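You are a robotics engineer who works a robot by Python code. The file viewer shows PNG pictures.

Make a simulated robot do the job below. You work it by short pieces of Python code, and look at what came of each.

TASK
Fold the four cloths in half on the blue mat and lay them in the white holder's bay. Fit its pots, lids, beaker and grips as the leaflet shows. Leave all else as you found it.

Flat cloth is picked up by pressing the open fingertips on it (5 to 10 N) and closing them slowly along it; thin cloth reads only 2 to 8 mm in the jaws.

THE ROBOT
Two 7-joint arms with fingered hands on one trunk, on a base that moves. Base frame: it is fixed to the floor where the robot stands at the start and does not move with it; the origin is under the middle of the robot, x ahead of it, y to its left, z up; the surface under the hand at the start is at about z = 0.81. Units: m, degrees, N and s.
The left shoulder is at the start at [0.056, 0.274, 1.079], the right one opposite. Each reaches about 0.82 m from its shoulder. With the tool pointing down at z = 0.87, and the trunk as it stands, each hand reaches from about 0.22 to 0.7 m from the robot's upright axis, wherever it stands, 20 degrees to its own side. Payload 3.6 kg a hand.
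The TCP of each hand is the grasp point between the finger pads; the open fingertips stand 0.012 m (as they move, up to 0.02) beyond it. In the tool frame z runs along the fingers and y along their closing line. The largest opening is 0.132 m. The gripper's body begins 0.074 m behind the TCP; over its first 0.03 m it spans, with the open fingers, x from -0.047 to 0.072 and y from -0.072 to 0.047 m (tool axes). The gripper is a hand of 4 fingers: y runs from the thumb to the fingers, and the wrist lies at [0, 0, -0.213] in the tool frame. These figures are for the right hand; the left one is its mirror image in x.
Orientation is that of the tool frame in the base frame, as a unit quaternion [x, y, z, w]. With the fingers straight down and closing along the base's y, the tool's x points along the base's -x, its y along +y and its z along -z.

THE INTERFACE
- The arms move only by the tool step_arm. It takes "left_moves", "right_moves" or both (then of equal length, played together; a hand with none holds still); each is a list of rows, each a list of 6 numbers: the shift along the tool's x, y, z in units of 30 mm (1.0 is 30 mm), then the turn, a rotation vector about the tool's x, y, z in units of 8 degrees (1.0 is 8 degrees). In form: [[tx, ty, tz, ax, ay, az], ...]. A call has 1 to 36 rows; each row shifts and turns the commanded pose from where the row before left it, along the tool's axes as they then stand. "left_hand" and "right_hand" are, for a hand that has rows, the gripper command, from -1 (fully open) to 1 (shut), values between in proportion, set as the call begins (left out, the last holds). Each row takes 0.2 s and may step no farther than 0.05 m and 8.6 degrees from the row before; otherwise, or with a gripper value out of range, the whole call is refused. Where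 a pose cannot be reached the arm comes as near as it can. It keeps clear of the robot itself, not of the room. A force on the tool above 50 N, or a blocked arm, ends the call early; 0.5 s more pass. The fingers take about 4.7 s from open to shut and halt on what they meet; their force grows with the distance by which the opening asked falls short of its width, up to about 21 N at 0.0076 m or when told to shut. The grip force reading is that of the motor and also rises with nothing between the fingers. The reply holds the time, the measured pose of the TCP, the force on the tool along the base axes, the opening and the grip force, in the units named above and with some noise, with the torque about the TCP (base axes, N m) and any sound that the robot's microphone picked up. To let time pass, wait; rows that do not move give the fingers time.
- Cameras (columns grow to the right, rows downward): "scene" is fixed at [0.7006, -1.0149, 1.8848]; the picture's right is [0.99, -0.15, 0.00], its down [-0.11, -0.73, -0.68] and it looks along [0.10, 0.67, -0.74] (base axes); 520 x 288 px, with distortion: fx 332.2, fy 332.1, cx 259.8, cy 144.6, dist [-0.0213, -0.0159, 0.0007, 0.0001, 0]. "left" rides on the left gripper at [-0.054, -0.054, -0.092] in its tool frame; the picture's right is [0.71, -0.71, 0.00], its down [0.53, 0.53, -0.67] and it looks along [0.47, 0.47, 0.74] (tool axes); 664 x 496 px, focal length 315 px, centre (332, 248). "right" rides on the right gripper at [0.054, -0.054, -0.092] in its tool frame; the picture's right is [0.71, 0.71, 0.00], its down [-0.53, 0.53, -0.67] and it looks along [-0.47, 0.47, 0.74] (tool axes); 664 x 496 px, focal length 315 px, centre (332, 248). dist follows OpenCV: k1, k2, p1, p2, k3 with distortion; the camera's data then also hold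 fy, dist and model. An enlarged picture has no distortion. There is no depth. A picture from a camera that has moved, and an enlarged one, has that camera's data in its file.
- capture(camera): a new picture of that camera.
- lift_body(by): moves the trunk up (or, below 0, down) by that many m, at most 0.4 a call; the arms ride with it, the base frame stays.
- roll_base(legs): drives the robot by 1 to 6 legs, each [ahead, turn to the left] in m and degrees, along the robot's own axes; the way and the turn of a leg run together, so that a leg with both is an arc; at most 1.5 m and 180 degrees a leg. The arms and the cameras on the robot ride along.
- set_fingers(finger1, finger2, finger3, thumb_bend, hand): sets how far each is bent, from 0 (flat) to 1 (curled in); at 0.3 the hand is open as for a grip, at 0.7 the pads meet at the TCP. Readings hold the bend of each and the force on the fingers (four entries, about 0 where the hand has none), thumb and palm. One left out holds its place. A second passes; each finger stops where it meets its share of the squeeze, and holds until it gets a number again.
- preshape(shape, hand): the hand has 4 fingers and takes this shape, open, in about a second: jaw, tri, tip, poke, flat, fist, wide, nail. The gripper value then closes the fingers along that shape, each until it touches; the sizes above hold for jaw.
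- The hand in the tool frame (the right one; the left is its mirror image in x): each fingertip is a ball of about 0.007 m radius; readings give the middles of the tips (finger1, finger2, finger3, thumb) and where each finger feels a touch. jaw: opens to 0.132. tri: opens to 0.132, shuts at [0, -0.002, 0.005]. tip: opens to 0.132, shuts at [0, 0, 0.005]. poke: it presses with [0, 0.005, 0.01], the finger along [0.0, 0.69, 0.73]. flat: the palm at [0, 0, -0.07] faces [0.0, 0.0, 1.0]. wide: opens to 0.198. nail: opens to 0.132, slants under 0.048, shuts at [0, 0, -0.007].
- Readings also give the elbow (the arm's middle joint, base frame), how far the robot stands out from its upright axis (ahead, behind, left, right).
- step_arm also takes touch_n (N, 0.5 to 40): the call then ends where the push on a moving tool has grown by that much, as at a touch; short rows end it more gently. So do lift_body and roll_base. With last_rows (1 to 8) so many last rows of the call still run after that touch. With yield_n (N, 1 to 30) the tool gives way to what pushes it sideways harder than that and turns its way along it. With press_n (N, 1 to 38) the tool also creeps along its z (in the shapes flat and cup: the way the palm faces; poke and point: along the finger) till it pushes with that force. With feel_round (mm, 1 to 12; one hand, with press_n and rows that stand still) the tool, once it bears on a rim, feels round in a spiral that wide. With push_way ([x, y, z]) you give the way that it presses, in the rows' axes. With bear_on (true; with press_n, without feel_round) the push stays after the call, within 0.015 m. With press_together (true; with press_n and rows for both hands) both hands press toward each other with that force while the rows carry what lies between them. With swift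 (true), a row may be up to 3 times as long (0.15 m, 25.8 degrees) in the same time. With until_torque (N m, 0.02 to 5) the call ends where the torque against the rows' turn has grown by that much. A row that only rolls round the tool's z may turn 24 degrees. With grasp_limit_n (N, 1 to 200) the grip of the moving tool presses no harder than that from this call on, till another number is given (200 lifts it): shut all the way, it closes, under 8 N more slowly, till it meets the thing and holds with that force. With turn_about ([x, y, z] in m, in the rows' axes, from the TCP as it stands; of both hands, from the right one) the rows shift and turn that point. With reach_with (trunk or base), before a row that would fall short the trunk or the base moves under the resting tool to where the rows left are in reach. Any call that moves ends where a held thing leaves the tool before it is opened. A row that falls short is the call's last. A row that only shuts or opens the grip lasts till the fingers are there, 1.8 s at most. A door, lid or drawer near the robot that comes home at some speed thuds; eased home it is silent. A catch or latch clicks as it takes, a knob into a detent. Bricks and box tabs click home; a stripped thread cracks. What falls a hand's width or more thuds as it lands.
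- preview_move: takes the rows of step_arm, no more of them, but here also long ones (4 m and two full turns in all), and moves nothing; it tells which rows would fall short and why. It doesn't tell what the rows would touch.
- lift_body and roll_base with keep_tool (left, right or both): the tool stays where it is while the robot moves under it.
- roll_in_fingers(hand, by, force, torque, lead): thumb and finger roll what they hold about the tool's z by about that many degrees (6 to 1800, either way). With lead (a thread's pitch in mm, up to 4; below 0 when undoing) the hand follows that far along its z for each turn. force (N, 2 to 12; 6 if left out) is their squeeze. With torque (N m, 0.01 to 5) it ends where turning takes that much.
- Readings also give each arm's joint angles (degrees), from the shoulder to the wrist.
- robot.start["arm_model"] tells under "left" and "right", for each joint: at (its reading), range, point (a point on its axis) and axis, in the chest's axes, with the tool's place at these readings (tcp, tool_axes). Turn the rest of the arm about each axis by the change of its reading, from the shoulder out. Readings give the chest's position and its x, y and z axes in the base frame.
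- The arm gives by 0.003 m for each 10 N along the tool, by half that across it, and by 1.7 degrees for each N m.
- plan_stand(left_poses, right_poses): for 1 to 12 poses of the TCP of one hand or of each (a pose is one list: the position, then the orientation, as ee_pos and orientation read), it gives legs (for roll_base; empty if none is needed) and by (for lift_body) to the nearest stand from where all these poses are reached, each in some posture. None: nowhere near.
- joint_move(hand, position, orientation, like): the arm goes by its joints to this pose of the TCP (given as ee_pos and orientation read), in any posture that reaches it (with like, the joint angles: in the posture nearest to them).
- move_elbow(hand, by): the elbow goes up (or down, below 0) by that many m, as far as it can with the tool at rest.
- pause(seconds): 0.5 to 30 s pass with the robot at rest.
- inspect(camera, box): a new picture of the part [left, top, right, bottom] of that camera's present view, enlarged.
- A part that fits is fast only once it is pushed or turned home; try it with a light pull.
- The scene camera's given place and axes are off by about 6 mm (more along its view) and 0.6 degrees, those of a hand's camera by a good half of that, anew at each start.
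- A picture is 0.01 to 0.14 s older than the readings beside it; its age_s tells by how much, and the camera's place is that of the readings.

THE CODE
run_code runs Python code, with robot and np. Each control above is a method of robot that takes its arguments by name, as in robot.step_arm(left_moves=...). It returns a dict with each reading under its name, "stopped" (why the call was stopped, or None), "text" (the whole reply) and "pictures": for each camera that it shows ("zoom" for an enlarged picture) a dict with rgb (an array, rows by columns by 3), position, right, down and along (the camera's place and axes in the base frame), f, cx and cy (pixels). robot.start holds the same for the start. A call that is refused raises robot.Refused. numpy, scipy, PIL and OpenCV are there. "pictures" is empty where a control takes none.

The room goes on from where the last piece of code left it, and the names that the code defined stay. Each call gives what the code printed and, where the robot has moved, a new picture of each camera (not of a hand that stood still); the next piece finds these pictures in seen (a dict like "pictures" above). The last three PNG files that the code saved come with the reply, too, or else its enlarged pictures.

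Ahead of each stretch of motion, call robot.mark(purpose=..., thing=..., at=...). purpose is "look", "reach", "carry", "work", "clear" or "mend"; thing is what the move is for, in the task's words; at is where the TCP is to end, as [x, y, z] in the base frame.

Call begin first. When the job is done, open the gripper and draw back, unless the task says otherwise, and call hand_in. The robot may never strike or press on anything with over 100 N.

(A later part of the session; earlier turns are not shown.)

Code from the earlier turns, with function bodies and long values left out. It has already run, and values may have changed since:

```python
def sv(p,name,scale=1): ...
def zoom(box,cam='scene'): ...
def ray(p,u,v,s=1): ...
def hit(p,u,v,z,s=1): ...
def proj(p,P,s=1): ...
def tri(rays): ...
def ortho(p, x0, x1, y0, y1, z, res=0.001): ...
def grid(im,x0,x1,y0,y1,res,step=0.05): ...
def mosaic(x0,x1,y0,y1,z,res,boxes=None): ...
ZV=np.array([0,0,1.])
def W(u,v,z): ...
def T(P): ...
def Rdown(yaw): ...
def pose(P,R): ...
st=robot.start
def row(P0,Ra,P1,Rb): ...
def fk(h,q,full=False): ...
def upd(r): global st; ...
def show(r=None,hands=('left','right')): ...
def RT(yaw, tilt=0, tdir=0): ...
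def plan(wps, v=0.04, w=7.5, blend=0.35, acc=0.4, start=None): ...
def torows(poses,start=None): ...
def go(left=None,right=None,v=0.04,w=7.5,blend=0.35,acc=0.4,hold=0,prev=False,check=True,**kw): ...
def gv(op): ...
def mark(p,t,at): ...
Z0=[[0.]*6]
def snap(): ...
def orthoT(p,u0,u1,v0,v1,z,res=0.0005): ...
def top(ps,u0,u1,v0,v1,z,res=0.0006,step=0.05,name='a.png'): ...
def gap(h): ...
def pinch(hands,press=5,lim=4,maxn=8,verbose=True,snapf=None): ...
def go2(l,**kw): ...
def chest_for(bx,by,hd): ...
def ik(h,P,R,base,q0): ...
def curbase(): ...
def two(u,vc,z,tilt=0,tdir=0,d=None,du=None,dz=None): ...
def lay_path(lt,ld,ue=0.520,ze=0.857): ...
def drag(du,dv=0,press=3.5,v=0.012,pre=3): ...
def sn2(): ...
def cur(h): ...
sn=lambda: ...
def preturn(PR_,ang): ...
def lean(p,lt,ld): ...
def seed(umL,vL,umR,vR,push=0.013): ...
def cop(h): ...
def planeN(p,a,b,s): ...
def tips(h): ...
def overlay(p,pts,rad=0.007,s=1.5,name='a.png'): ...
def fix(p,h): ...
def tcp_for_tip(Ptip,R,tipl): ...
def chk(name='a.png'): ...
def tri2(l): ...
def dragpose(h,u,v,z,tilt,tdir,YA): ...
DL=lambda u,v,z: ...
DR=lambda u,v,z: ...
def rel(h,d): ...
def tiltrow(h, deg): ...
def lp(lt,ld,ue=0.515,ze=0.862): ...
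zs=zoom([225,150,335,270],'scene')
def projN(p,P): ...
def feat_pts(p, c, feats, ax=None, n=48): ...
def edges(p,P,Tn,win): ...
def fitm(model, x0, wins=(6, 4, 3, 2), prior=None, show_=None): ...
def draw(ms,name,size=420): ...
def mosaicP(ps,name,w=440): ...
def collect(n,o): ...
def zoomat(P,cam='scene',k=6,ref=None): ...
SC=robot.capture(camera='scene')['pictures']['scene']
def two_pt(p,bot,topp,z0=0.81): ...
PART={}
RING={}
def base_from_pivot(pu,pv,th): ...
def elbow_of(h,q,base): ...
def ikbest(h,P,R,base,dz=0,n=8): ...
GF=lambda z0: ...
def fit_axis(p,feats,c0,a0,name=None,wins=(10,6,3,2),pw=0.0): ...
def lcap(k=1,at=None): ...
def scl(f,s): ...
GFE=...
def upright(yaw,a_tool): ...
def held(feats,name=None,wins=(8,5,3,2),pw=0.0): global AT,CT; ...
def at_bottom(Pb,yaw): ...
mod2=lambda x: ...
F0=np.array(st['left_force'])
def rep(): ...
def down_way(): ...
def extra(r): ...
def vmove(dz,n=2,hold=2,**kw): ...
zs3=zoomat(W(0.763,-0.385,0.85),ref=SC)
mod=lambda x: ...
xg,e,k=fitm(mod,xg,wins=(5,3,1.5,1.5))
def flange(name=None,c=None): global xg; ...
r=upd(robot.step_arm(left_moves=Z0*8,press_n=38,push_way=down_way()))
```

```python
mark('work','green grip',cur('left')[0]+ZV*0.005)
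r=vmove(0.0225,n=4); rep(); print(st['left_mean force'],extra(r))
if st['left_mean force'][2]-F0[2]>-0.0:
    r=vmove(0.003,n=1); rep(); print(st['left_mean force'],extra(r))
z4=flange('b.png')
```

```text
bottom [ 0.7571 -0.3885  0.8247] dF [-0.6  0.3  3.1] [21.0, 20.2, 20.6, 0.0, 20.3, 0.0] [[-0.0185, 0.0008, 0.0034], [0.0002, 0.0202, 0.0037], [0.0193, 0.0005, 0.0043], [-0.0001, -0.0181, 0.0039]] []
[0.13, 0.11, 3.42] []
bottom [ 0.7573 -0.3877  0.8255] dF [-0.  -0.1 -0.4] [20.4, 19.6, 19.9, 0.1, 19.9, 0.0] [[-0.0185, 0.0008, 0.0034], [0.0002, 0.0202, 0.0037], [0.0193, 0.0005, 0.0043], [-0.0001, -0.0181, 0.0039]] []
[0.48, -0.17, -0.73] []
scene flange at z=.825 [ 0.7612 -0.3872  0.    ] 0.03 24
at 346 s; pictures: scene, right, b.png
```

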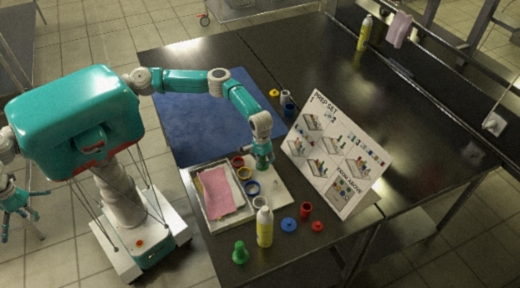

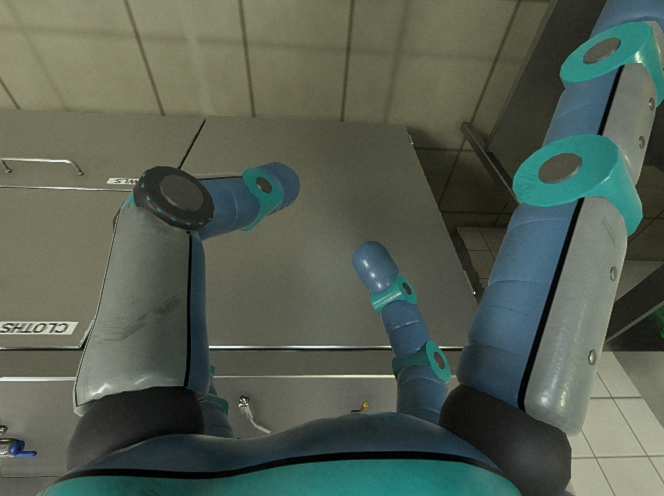

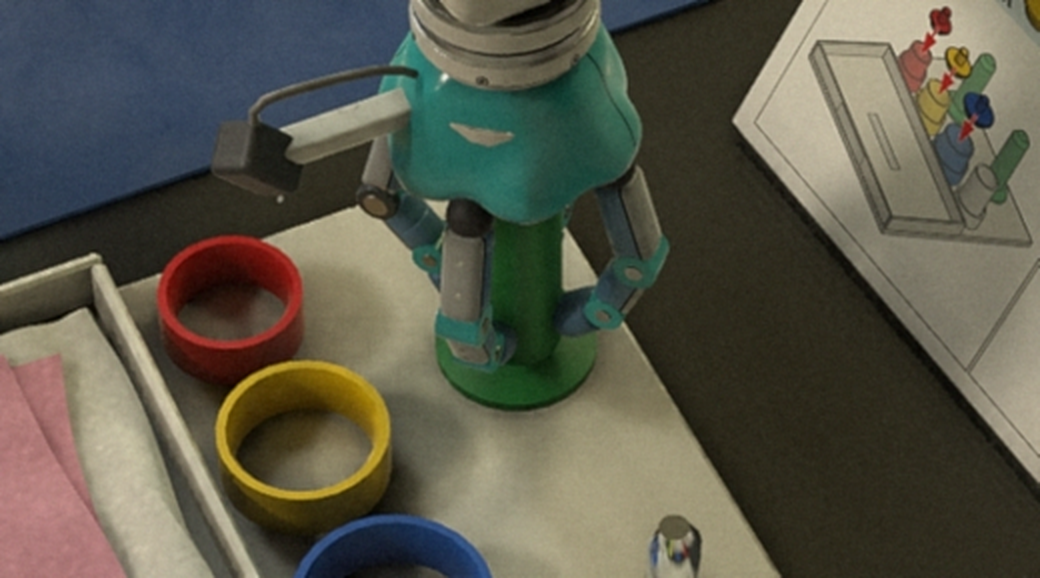

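```python
LP1=lcap()
P,R=cur('left')
mark('clear','green grip',P+ZV*0.09)
r=upd(robot.step_arm(left_moves=Z0,left_hand=gv(0.052)))
wl=[(W(0.760,-0.3886,0.945),RT(-135,1,-90)),(W(0.66,-0.375,0.965),RT(-128)),(W(0.572,-0.368,0.96),RT(-124.5,5,10))]
r=go(left=wl,v=0.035,blend=0.2,left_hand=gv(0.062))
LC=lcap(); sv(LC,'a.png',1.5)
mark('reach','green grip',W(0.541,-0.70,0.87))
r=upd(robot.roll_base(legs=[[0.185,-10.5]]))
show(); b=curbase(); print(T([b[0],b[1],0]),b[2]-15.3)
LD=lcap(); sv(LD,'b.png',1.5)
```

```text
t 351.7 stopped None base [0.2211, -0.1216, -67.3] chest [0.2263, -0.1365, 1.0545]
  left T [ 0.5411 -0.6239  0.9607] z [ 0.082  0.003 -0.997] y [ 0.704 -0.708  0.056] F [0.2 0.1 0. ] op 0.0617 gf 0.0 q [86.9, 66.4, -62.2, 96.7, -83.9, 103.0, -92.4]
  right T [-0.0735 -0.5127  0.9594] z [ 0.03  -0.084 -0.996] y [ 0.628 -0.774  0.084] F [-0.4 -0.2 -0.4] op 0.0328 gf 0.0 q [76.0, 91.2, -45.7, 141.8, 110.0, -91.3, 39.5]
[ 0.1802 -0.175   0.    ] -82.96661156223665
at 352 s; pictures: scene, right, left, a.png, b.png
```

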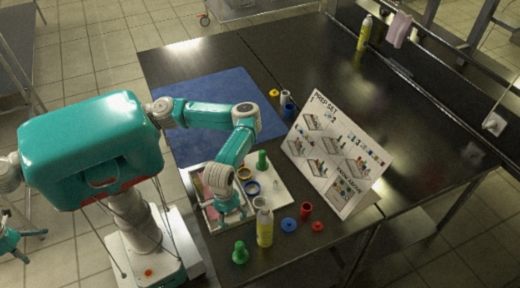

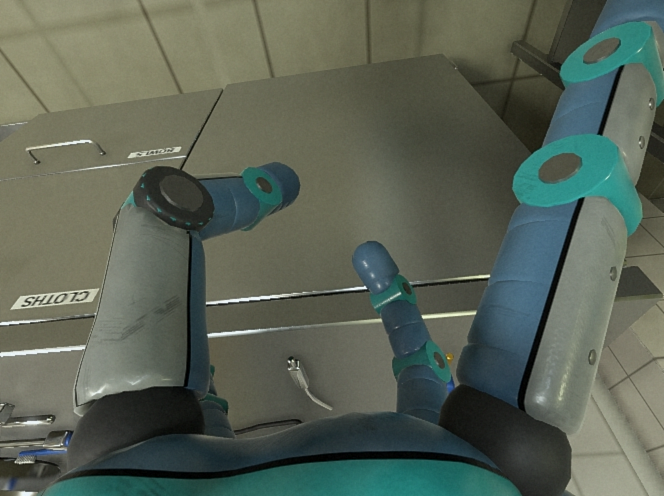

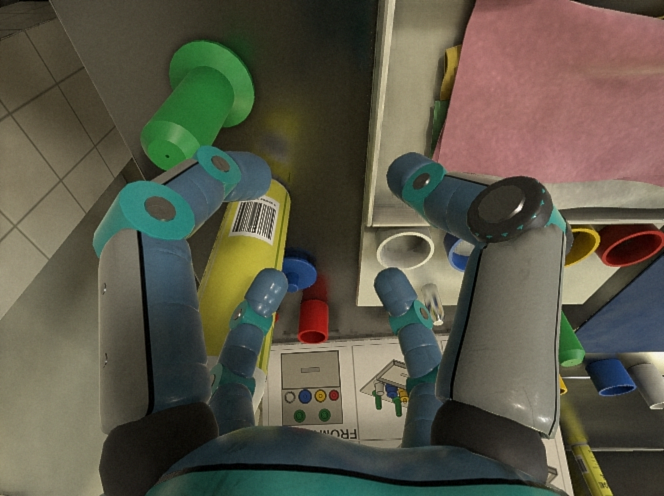

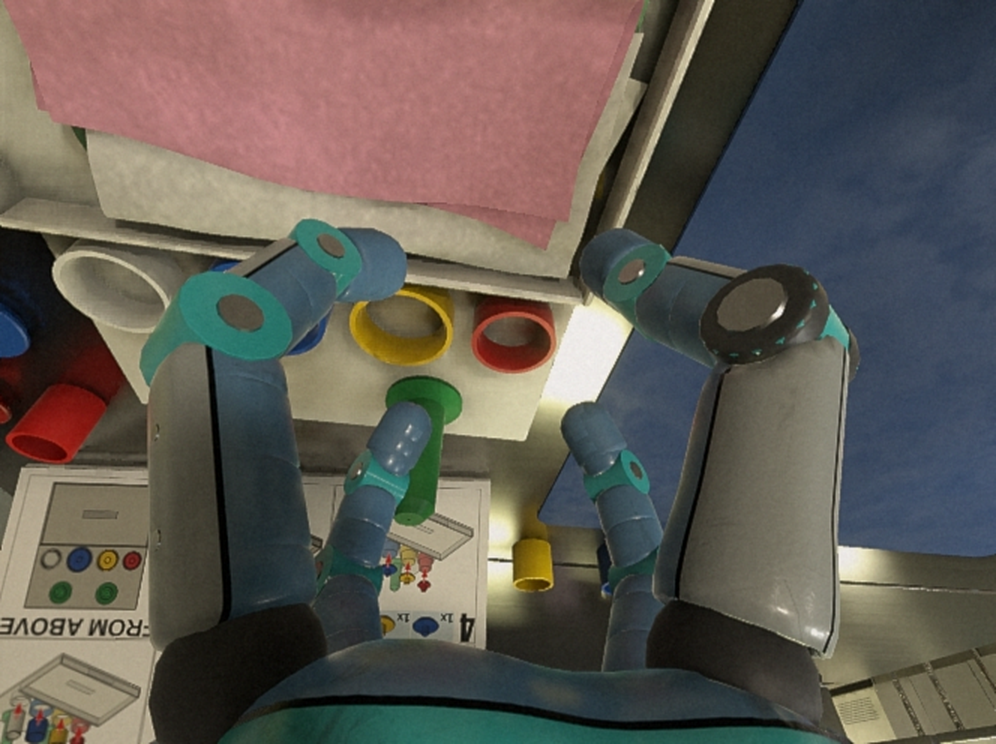

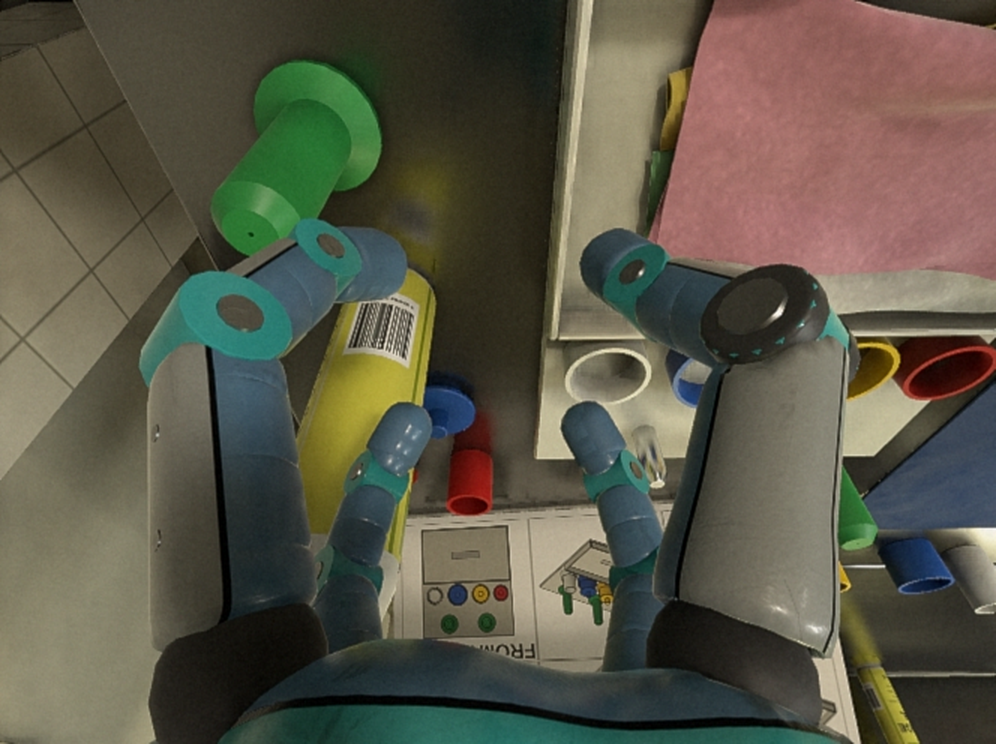

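```python
B=hit(LD,318,128,0.815,1.5)
mod=lambda x:[(LD,x[:3],GFE+[('all',0.0272,0.003)])]
x,e,k=fitm(mod,[B[0],B[1],0.812],wins=(8,5,3,2)); print('grip2',T(x).round(4),e,k); G2=x; MS=mod(x)
zc=zoomat(W(0.638,-0.684,0.91),ref=SC,k=3)
mod=lambda x:[(LD,[x[0],x[1],0.812],[('side',x[2],0.005,0.15)]),(zc,[x[0],x[1],0.812],[('side',x[2],0.005,0.15),('front',x[2],0.0)])]
x,e,k=fitm(mod,[*W(0.638,-0.684,0)[:2],0.027],wins=(8,5,3,2)); print('can',T([x[0],x[1],0]).round(4),x[2],e,k); CAN=x; MS+=mod(x)
zz=np.linspace(0.95,1.1,151); pt=(448/1040*110+225,278/578*61+150)
print('can top',[ (round(z,3),proj(zs,[CAN[0],CAN[1],z],2).round(0)) for z in (1.0,1.02,1.04)])
RH={}
for n,r1,r2,ps in (('red',0.0249,0.0216,[LC,LD]),('yellow',0.0289,0.0256,[LC]),('white',0.0269,0.0236,[LC,LD])):
    q=RING[n][1][0][0]; c0=RING[n][0][:2]+W(-0.002,-0.005,0)[:2]
    if n=='white': c0=W(0.678,-0.554,0)[:2]
    mod=lambda x:[(p,x[:3],[('all',r1,0),('all',r2,0)]) for p in ps+[q]]
    x,e,k=fitm(mod,[*c0,0.846],wins=(5,3,2,1.5)); print(n,T(x).round(4),round(e,2),k); RH[n]=x; MS+=[(dict(m[0]),)+m[1:] for m in mod(x)]
draw(MS,'a.png',size=330)
```

```text
grip2 [ 0.5357 -0.7025  0.8179] 0.2593148873008401 186
can [ 0.6378 -0.6836  0.    ] 0.02651442626185303 0.24848774328893142 68
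can top [(1.0, array([449., 297.])), (1.02, array([449., 280.])), (1.04, array([450., 263.]))]
red [ 0.6759 -0.3378  0.8407] 0.32 281
yellow [ 0.6763 -0.4037  0.8427] 0.28 190
white [ 0.6775 -0.5539  0.8445] 0.27 257
at 352 s; pictures: a.png
```

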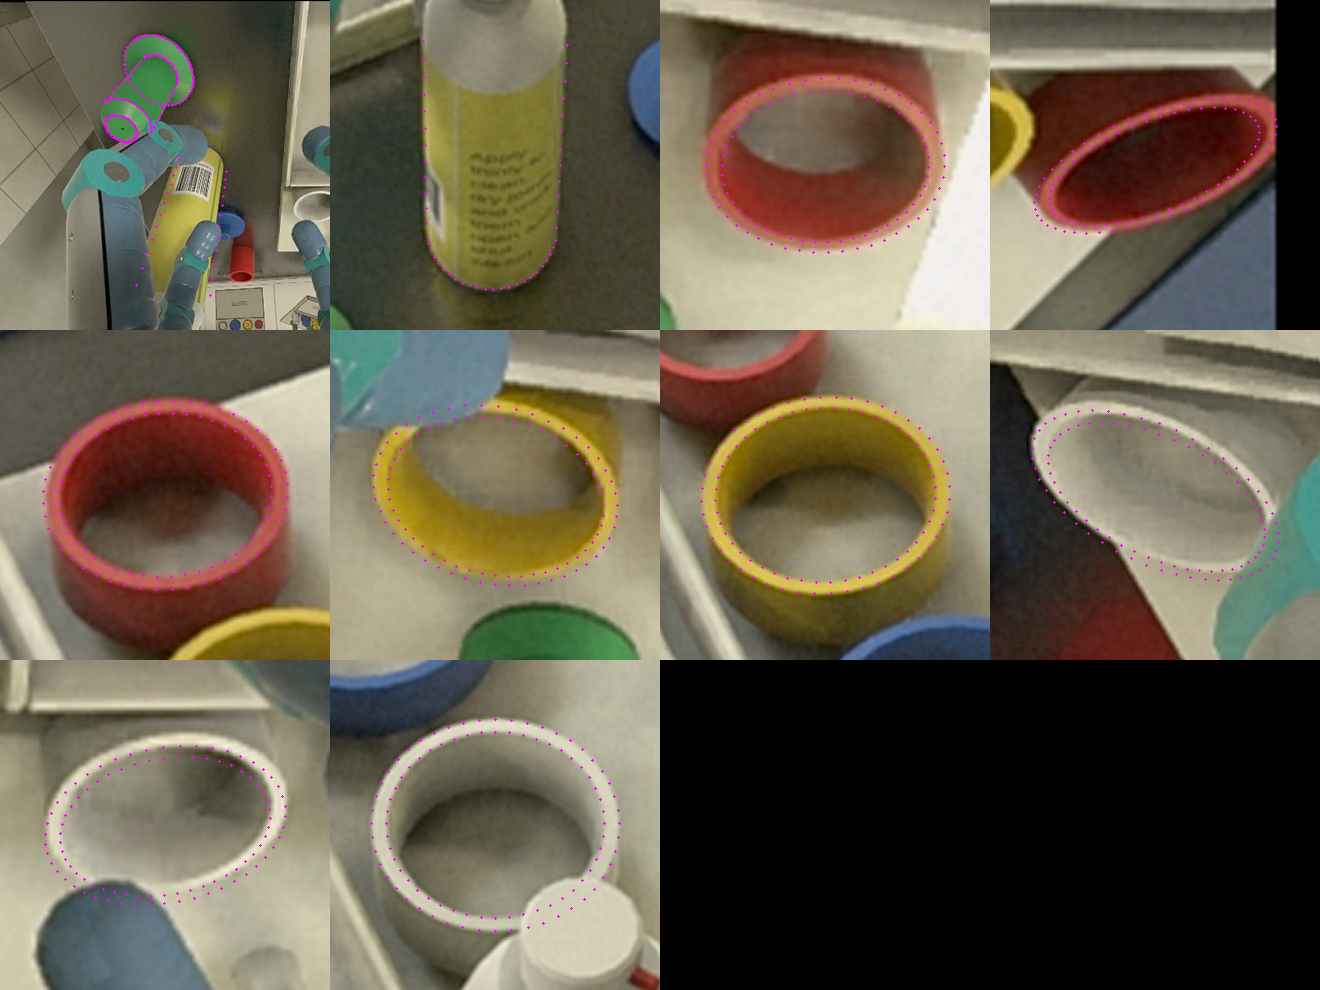

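```python
def arm_clear(tag=''):
    P,R=cur('left'); E=np.array(st['left_elbow']); Wr=P+R.apply([0,0,-0.213]); pts=E+np.linspace(0,1,60)[:,None]*(Wr-E)
    can=np.array([[CAN[0],CAN[1],z] for z in np.linspace(0.81,1.02,22)]); d=np.linalg.norm(pts[:,None]-can[None],axis=2).min()
    print(tag,'elbow',T(E).round(3),'wrist',T(Wr).round(3),'forearm axis to can axis',round(d,3))
arm_clear()
Rg=RT(-135,5,10)
mark('reach','green grip',W(0.538,-0.7035,0.872))
r=go(left=[(W(0.533,-0.7035,0.942),Rg)],v=0.025,left_hand=gv(0.054)); arm_clear(); show(hands=('left',))
LD=lcap(); p=lcap(2,W(0.538,-0.7035,0.86))
mod=lambda x:[(p,x[:3],GFE+[('all',0.0272,0.003)])]
x,e,k=fitm(mod,W(0.538,-0.7035,0.814),wins=(10,5,3,2)); print('grip2',T(x).round(4),e,k); G2=x; draw(mod(x),'a.png',size=600)
sv(zoomat(W(0.57,-0.69,0.98),ref=SC,k=2.5),'b.png',2)
```

```text
elbow [ 0.698 -0.398  1.121] wrist [ 0.524 -0.625  1.173] forearm axis to can axis 0.193
 elbow [ 0.643 -0.45   1.11 ] wrist [ 0.515 -0.706  1.154] forearm axis to can axis 0.157
t 353.1 stopped None base [0.2211, -0.1215, -67.3] chest [0.2265, -0.1366, 1.0545]
  left T [ 0.5332 -0.7035  0.9418] z [ 0.083  0.014 -0.996] y [ 0.704 -0.708  0.049] F [ 0.4 -0.2  0.2] op 0.0533 gf 0.0 q [89.7, 52.7, -65.9, 72.9, -89.9, 102.1, -103.2]
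grip2 [ 0.5357 -0.7045  0.8169] 0.331565443038242 189
at 353 s; pictures: scene, left, a.png, b.png
```

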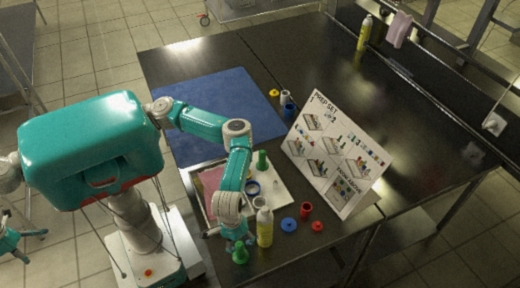

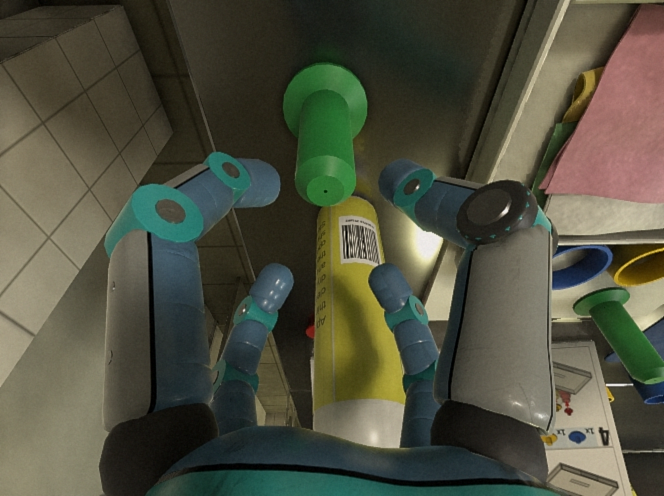

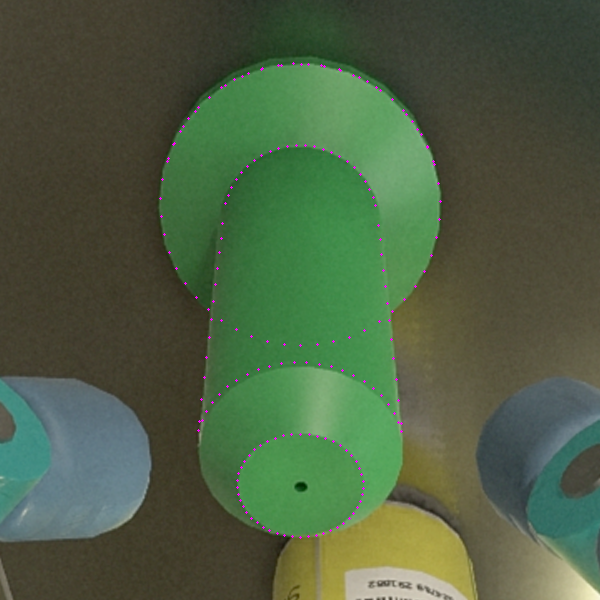

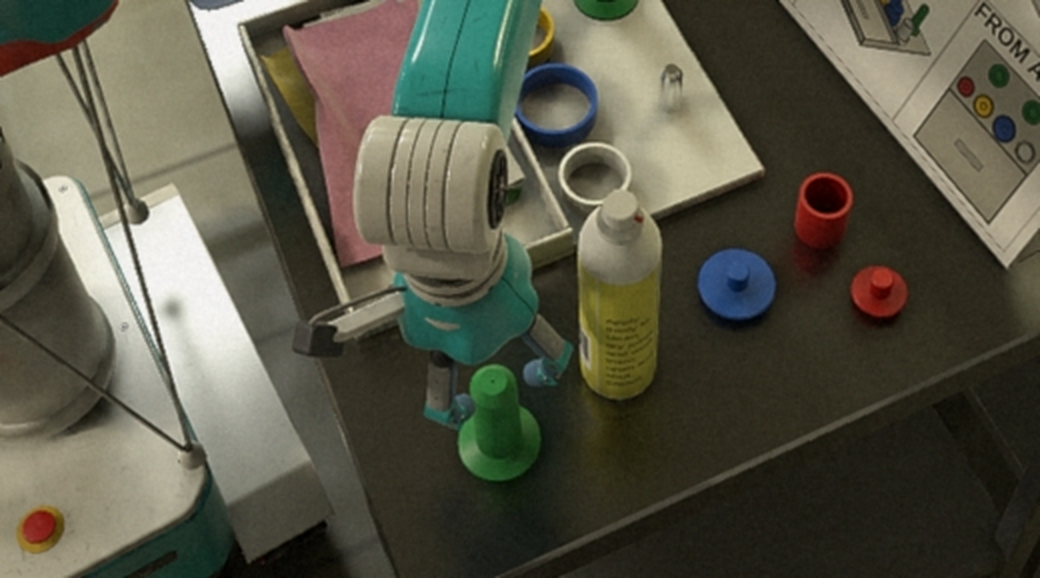

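```python
r=go(left=[(W(0.536,-0.7045,0.915),Rg),(W(0.536,-0.7045,0.866),Rg)],v=0.025)
r=upd(robot.step_arm(left_moves=Z0,left_hand=1,grasp_limit_n=16)); arm_clear()
print(st['left_opening'],st['left_fingertips'],st['left_finger forces'])
P,R=cur('left'); CT=R.inv().apply(W(0.536,-0.7045,0.816)-P); AT=R.inv().apply(ZV)
held(GFE,'b.png')
def tipcentre():
    f=np.array(st['left_fingertips']); return np.array([(f[0,0]+f[2,0])/2,(f[1,1]+f[3,1])/2,f[:,2].mean()])
tc=tipcentre(); print('tips centre',tc.round(4),'camera says',(CT+AT*(tc[2]-CT[2])/AT[2]).round(4))
assert 0.02<st['left_opening']<0.035
wl=[at_bottom(W(0.535,-0.703,0.872),-135),at_bottom(W(0.555,-0.59,0.895),-135),at_bottom(W(0.762,-0.552,0.892),-135)]
mark('carry','green grip',at_bottom(W(0.7615,-0.509,0.825),-135)[0])
r=go(left=wl,v=0.035,acc=0.3); arm_clear(); show(hands=('left',))
zp2=lcap(3,W(0.762,-0.509,0.85)); sv(zp2,'a.png',1.5)
zs2=zoomat(W(0.762,-0.53,0.87),ref=SC); sv(zs2,'c.png',2)
```

```text
elbow [ 0.65  -0.448  1.073] wrist [ 0.519 -0.707  1.078] forearm axis to can axis 0.111
0.0258 [[-0.0204, 0.0003, 0.0051], [-0.0006, 0.0215, 0.0048], [0.0192, 0.0011, 0.0049], [0.0002, -0.0179, 0.0048]] [10.6, 10.7, 10.1, 0.0, 11.2, 0.0]
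held: bottom [ 0.5383 -0.7051  0.8146] axis [-0.0138  0.0006  0.9999] fit 0.27 144 tool [-0.0027 -0.0009  0.0515] [ 0.0592  0.0388 -0.9975]
tips centre [-0.0006  0.0018  0.0049] camera says [0.0001 0.0009 0.0049]
 elbow [ 0.762 -0.268  1.128] wrist [ 0.744 -0.555  1.157] forearm axis to can axis 0.216
t 359.8 stopped None base [0.2211, -0.1216, -67.3] chest [0.2265, -0.1366, 1.0545]
  left T [ 0.7598 -0.5516  0.945 ] z [ 0.076  0.018 -0.997] y [ 0.705 -0.709  0.041] F [-0.  -0.4 -0.5] op 0.0256 gf 13.9 q [71.3, 92.5, -58.3, 90.5, -83.1, 96.7, -126.0]
at 360 s; pictures: scene, left, b.png, a.png, c.png
```

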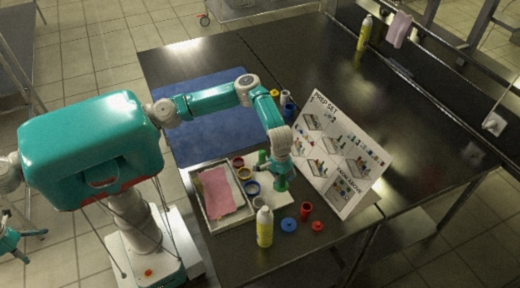

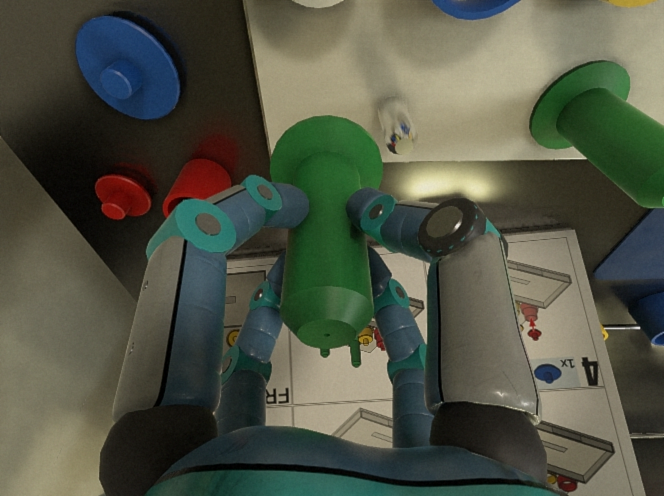

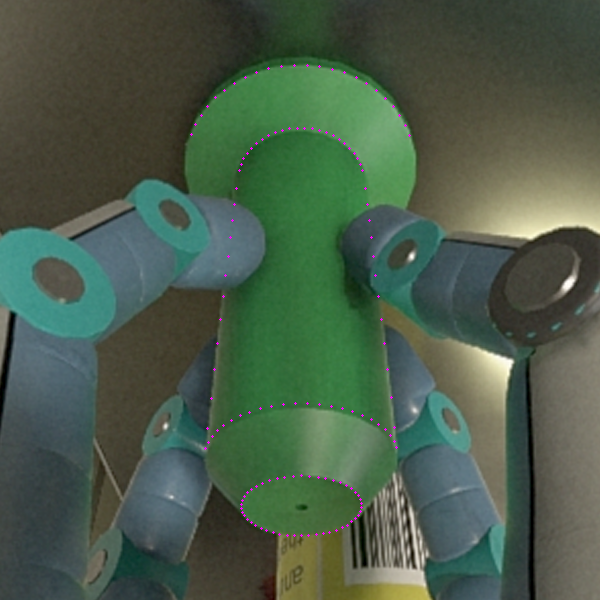

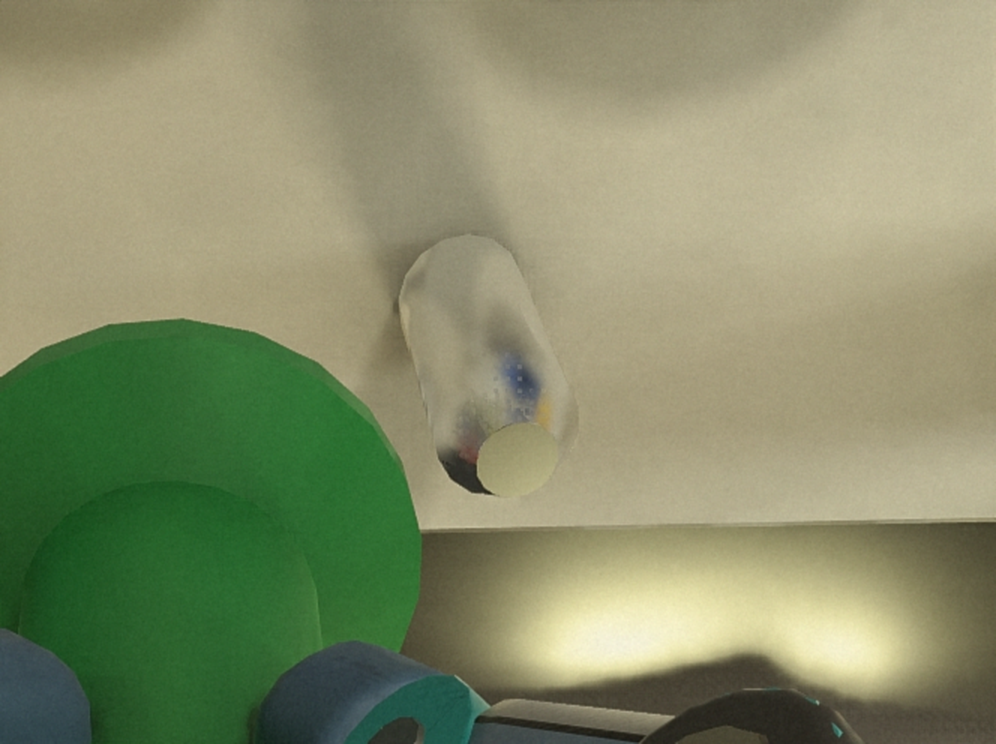

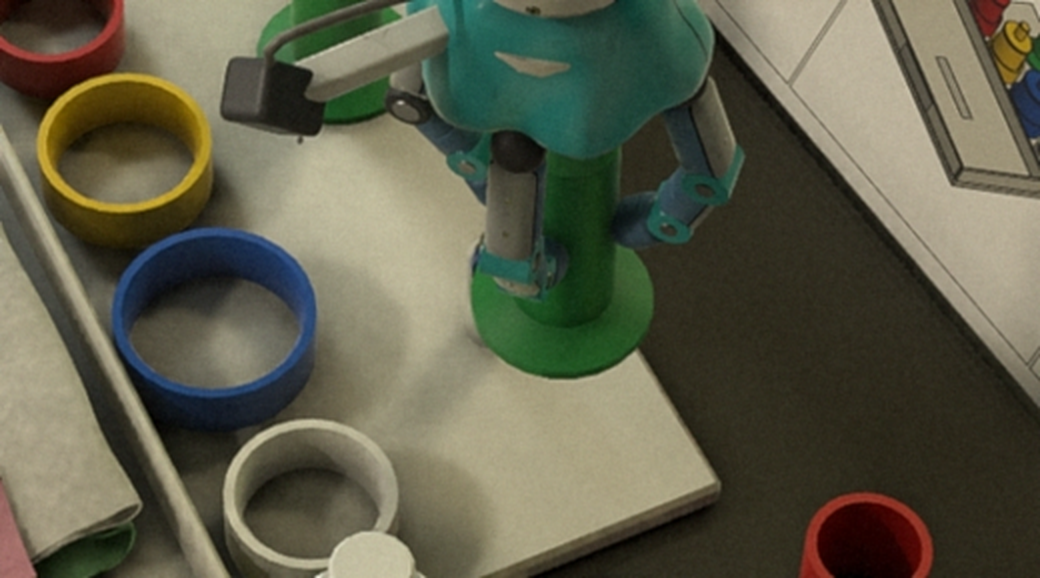

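```python
GFE2=GFE+[('front',0.0272,0.0)]
held(GFE2,'b.png',wins=(5,3,1.5,1.5))
P,R=cur('left'); c=P+R.apply(CT); a=R.apply(AT)
mod=lambda x:[(zs2,[x[0],x[1],c[2]],[('front',0.028,0.0),('side',0.0152,0.012,0.03)],a)]
x,e,k=fitm(mod,c[:2],wins=(8,5,3,1.5)); off=np.r_[c[:2]-x,0]; print('scene grip',T([x[0],x[1],0]).round(4),'told',T(c).round(4),e,k)
q=dict(PART['pin2'][1]); q['position']=q['position']+off
mod=lambda x:[(p,x[:3],[('all',0.0048,0.0),('side',0.0087,-0.045,-0.02),('front',0.0087,-0.047)]) for p in (zp2,q)]
X,e=tri2([ray(zp2,518,458,1.5),ray(q,(850-680)/1.7+160,(736-491)/1.7)]); print(T(X).round(4),e)
x,e,k=fitm(mod,X,wins=(4,3,2)); print('pin2',T(x).round(4),e,k); draw(mod(x),'a.png',size=500); X2=x
print([T(hit(zp2,518,458,z,1.5)).round(4) for z in (0.868,0.871,0.874)])
```

```text
held: bottom [ 0.7611 -0.5518  0.8933] axis [-0.0083 -0.0045  1.    ] fit 0.26 162 tool [-0.0026 -0.0011  0.0517] [ 0.0575  0.0382 -0.9976]
scene grip [ 0.7622 -0.551   0.    ] told [ 0.7611 -0.5518  0.8933] 0.2265611506561154 46
[ 0.7608 -0.509   0.871 ] [np.float64(9.378075673064405e-05), np.float64(9.378075673073884e-05)]
pin2 [ 0.7604 -0.5094  0.8723] 0.2598138042090807 190
[array([ 0.7625, -0.5082,  0.868 ]), array([ 0.7609, -0.509 ,  0.871 ]), array([ 0.7592, -0.5098,  0.874 ])]
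at 360 s; pictures: b.png, a.png
```

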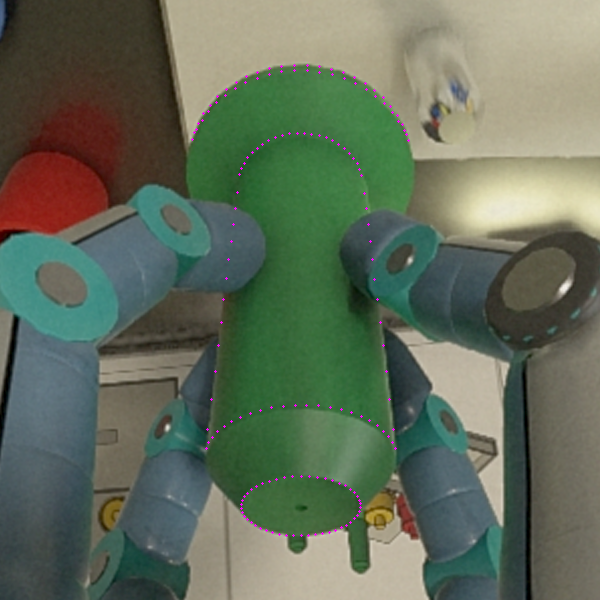

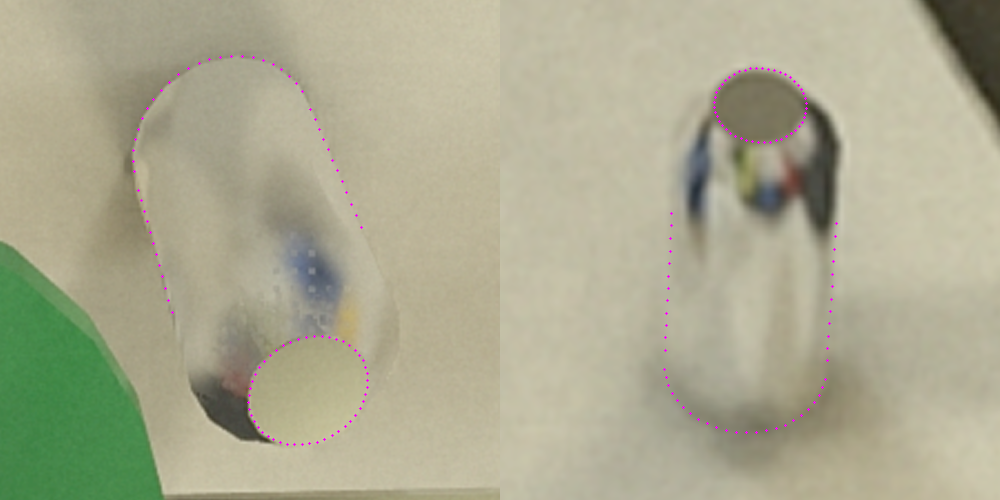

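```python
LE=lcap(); ZE=lcap(3,W(0.79,-0.68,0.83))
pin2=np.array([0.7606,-0.5092])
mark('carry','green grip',at_bottom(W(*pin2,0.825),-135)[0])
r=go(left=[at_bottom(W(*pin2,0.886),-135),at_bottom(W(*pin2,0.877),-135)],v=0.025,blend=0.1)
F0=np.array(st['left_force'])
r=go(left=[at_bottom(W(*pin2,0.817),-135)],v=0.005,acc=1,touch_n=10,check=False); rep(); print(extra(r))
z4=flange('b.png',(0.7617,-0.5084))
```

```text
STOPPED stopped in row 12 (left hand): the force on the tool changed by as much as was asked; the commanded pose now lies on the row's line, as far along as the tool got
bottom [ 0.76   -0.5101  0.8247] dF [0.4 1.4 2.4] [14.7, 15.1, 14.8, 0.0, 17.0, 0.0] [[-0.0204, 0.0003, 0.0051], [0.0002, 0.0205, 0.0039], [0.0192, 0.0008, 0.0035], [0.0002, -0.0179, 0.0048]] []
[]
scene flange at z=.825 [ 0.7619 -0.5092  0.    ] 0.03 24
at 364 s; pictures: scene, left, b.png
```

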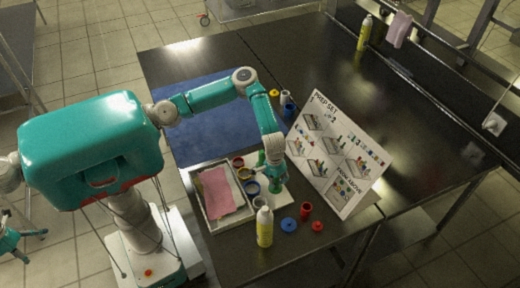

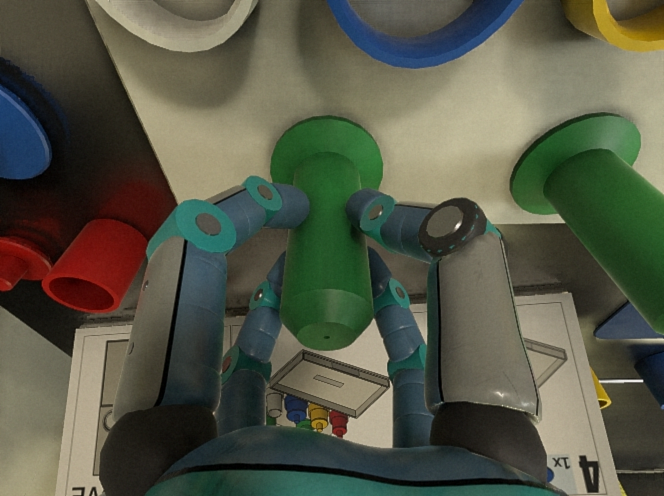

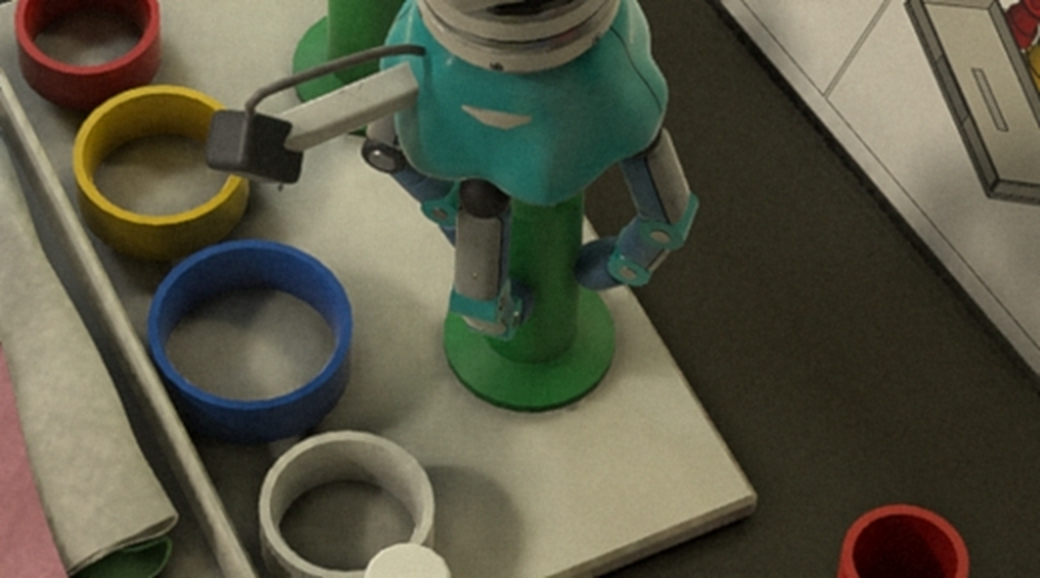

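```python
LF=lcap(); zr1=lcap(3,W(0.82,-0.645,0.835))
q=PART['redpot'][1][0][0]
X,e=tri2([ray(LF,80,294),ray(zs,646,270,2)]); print(T(X).round(4),e)
mod=lambda x:[(p,x[:3],[('all',x[3],0),('all',x[4],0),('side',x[3],-x[5]+0.003,-0.003),('front',x[3],-x[5])]) for p in (zr1,q)]
x,e,k=fitm(mod,[*X,0.019,0.0155,0.044],wins=(5,3,2)); print('red pot top',T(x[:3]).round(4),x[3:].round(4),e,k); RP=x; MS=mod(x)
LID={}
for n,r0,px in (('blid',0.028,(118,82)),('rlid',0.02,(113,211))):
    q=PART[n][1]; xs=PART[n][2]
    X,e=tri2([ray(LE,*px),ray(q,*proj(q,[xs[0],xs[1],xs[4]]))]); print(n,T(X).round(4),np.round(e,4))
    mod=lambda x:[(p,x[:3],[('all',x[3],0),('side',x[4],-0.012,-0.002),('all',x[5],-x[6])]) for p in (ZE,q)]
    x,e,k=fitm(mod,[*X,0.0068,0.0076,r0,0.018],wins=(5,3,2)); print(n,'knob top',T(x[:3]).round(4),x[3:].round(4),e,k); LID[n]=x; MS+=[(dict(m[0]),)+m[1:] for m in mod(x)]
draw(MS,'a.png',size=440); sv(ZE,'b.png',1.5)
```

```text
[ 0.8179 -0.6459  0.8581] [np.float64(0.0010557594334241272), np.float64(0.0010557594334243553)]
red pot top [ 0.819  -0.6467  0.8566] [0.0187 0.0157 0.0429] 0.3162024054850828 285
blid [ 0.7385 -0.6667  0.8403] [0.0011 0.0011]
blid knob top [ 0.7387 -0.6675  0.8416] [0.0075 0.0075 0.0279 0.0185] 0.4135837666047962 197
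rlid [ 0.8291 -0.7145  0.8409] [0.0007 0.0007]
rlid knob top [ 0.8289 -0.7147  0.8407] [0.008  0.0079 0.0198 0.0178] 0.29775908306223164 238
at 364 s; pictures: a.png, b.png
```

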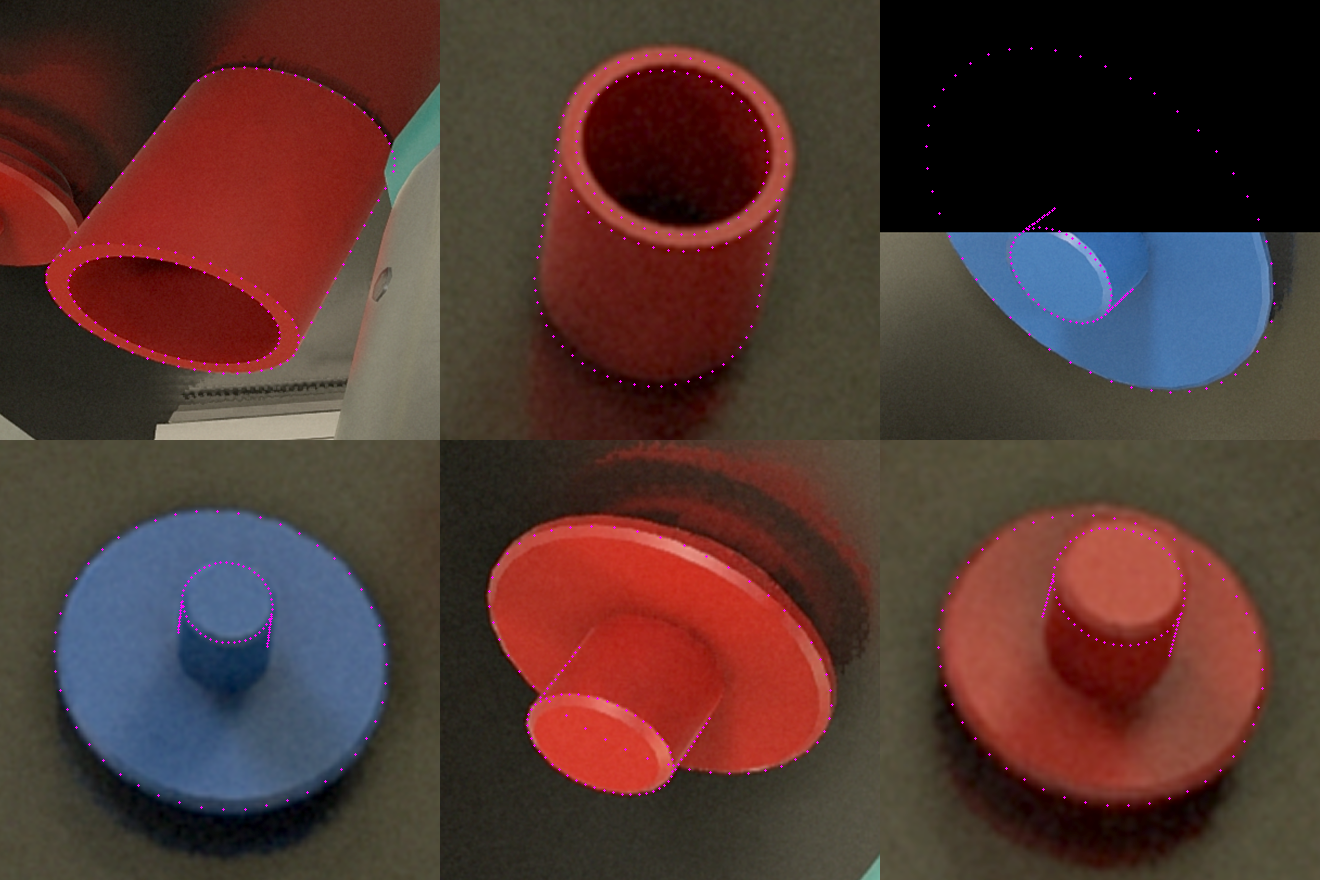

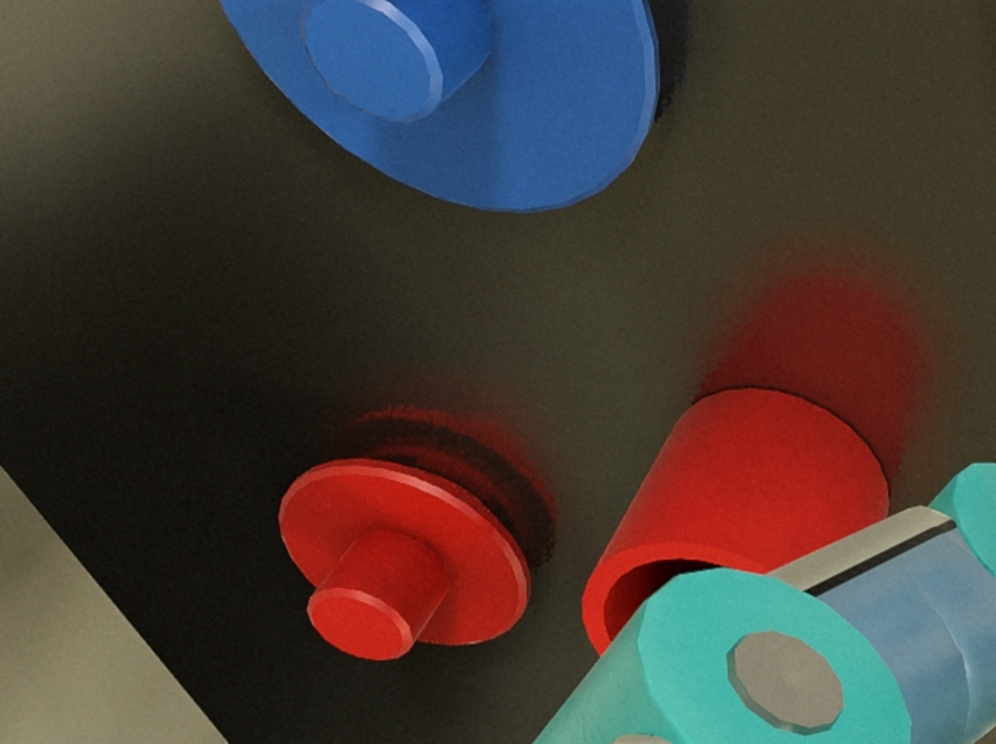

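```python
P,R=cur('left')
mark('clear','green grip',P+ZV*0.07)
r=upd(robot.step_arm(left_moves=Z0,left_hand=gv(0.052)))
Rg=RT(-135)
mark('reach','red pot',W(0.819,-0.6467,0.854))
wl=[(P+ZV*0.075,R),(W(0.812,-0.63,0.945),Rg),(W(0.819,-0.6467,0.890),Rg)]
r=go(left=wl,v=0.03,blend=0.25,left_hand=gv(0.06)); arm_clear(); show(hands=('left',))
def POT(r,h,ri=None): return [('all',r,h),('all',ri or r-0.0032,h),('side',r,0.003,h-0.003),('front',r,0.0)]
def locate(feats,c0,name='a.png',k=2,wins=(10,6,3,2)):
    p=lcap(k,c0+ZV*0.025); mod=lambda x:[(p,x[:3],feats)]
    x,e,n=fitm(mod,c0,wins=wins); print('located',T(x).round(4),round(e,2),n); draw(mod(x),name,size=600); return x
RPF=POT(0.019,0.0435)
xr=locate(RPF,W(0.819,-0.6467,0.8135))
```

```text
elbow [ 0.721 -0.375  1.081] wrist [ 0.82  -0.647  1.103] forearm axis to can axis 0.2
t 368.4 stopped None base [0.2211, -0.1216, -67.3] chest [0.2265, -0.1367, 1.0545]
  left T [ 0.8201 -0.6463  0.8902] z [ 0.003  0.005 -1.   ] y [ 0.713 -0.701 -0.001] F [ 0.3  0.  -0.1] op 0.0596 gf 0.0 q [74.6, 69.4, -58.9, 46.1, -92.4, 95.2, -148.9]
located [ 0.8203 -0.6486  0.8118] 0.16 143
at 368 s; pictures: scene, left, a.png
```

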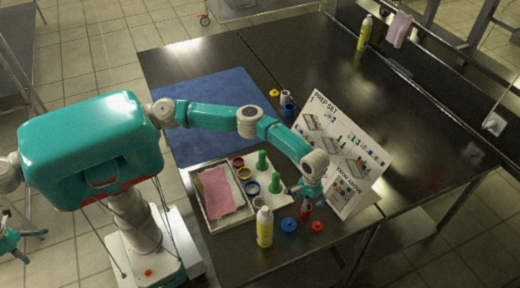

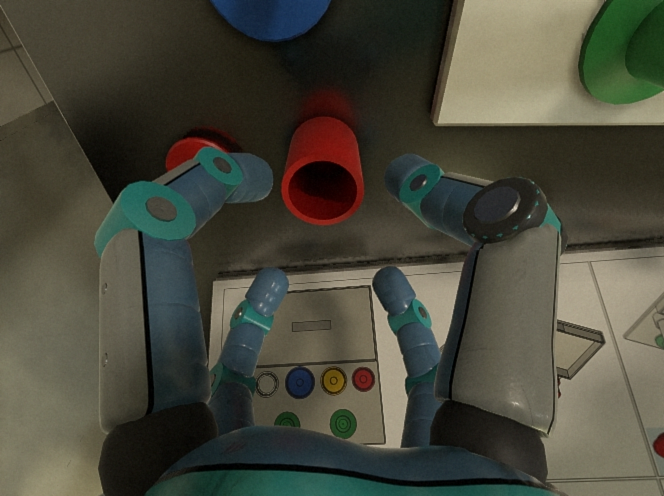

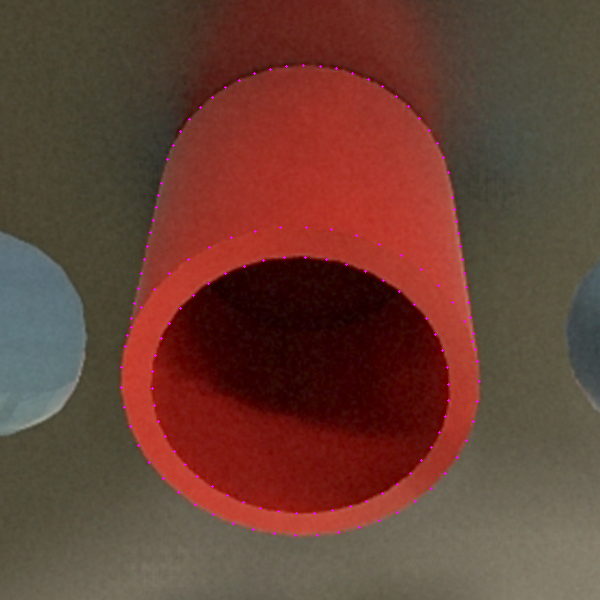

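```python
def take(c,ztcp,Rg,lim=8):
    global CT,AT
    r=go(left=[(np.array([c[0],c[1],ztcp]),Rg)],v=0.02)
    r=upd(robot.step_arm(left_moves=Z0,left_hand=1,grasp_limit_n=lim))
    if st['left_grasp_force']<lim*0.6: r=upd(robot.step_arm(left_moves=Z0,left_hand=1))
    print('opening',st['left_opening'],st['left_grasp_force'],st['left_fingertips'],st['left_finger forces'],T(st['left_force']).round(1))
    P,R=cur('left'); CT=R.inv().apply(c-P); AT=R.inv().apply(ZV)
def tipcheck():
    tc=tipcentre(); print('tips centre',tc.round(4),'camera says',(CT+AT*(tc[2]-CT[2])/AT[2]).round(4))
take(xr,0.852,Rg); held(RPF,'b.png',pw=300); tipcheck()
AT=cur('left')[1].inv().apply(ZV)
wl=[at_bottom(W(0.820,-0.648,0.875),-135),at_bottom(W(0.76,-0.56,0.94),-135),at_bottom(W(0.678,-0.36,0.935),-135),at_bottom(W(0.675,-0.340,0.874),-135)]
go(left=wl,prev=True,v=0.035)
```

```text
opening 0.0315 5.6 [[-0.023, -0.0003, 0.0049], [-0.0002, 0.0244, 0.005], [0.0234, -0.0001, 0.0055], [-0.0002, -0.0214, 0.0053]] [5.2, 5.2, 4.3, 0.0, 5.6, 0.0] [ 0.4 -0.2  0.1]
held: bottom [ 0.8232 -0.6491  0.8115] axis [-0.0037  0.0005  1.    ] fit 0.22 145 tool [0.0021 0.0021 0.0406] [-0.006  -0.0005 -1.    ]
tips centre [0.0002 0.0015 0.0052] camera says [0.0019 0.002  0.0052]
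15 rows: every row is in reach
at 371 s; pictures: scene, left, b.png
```

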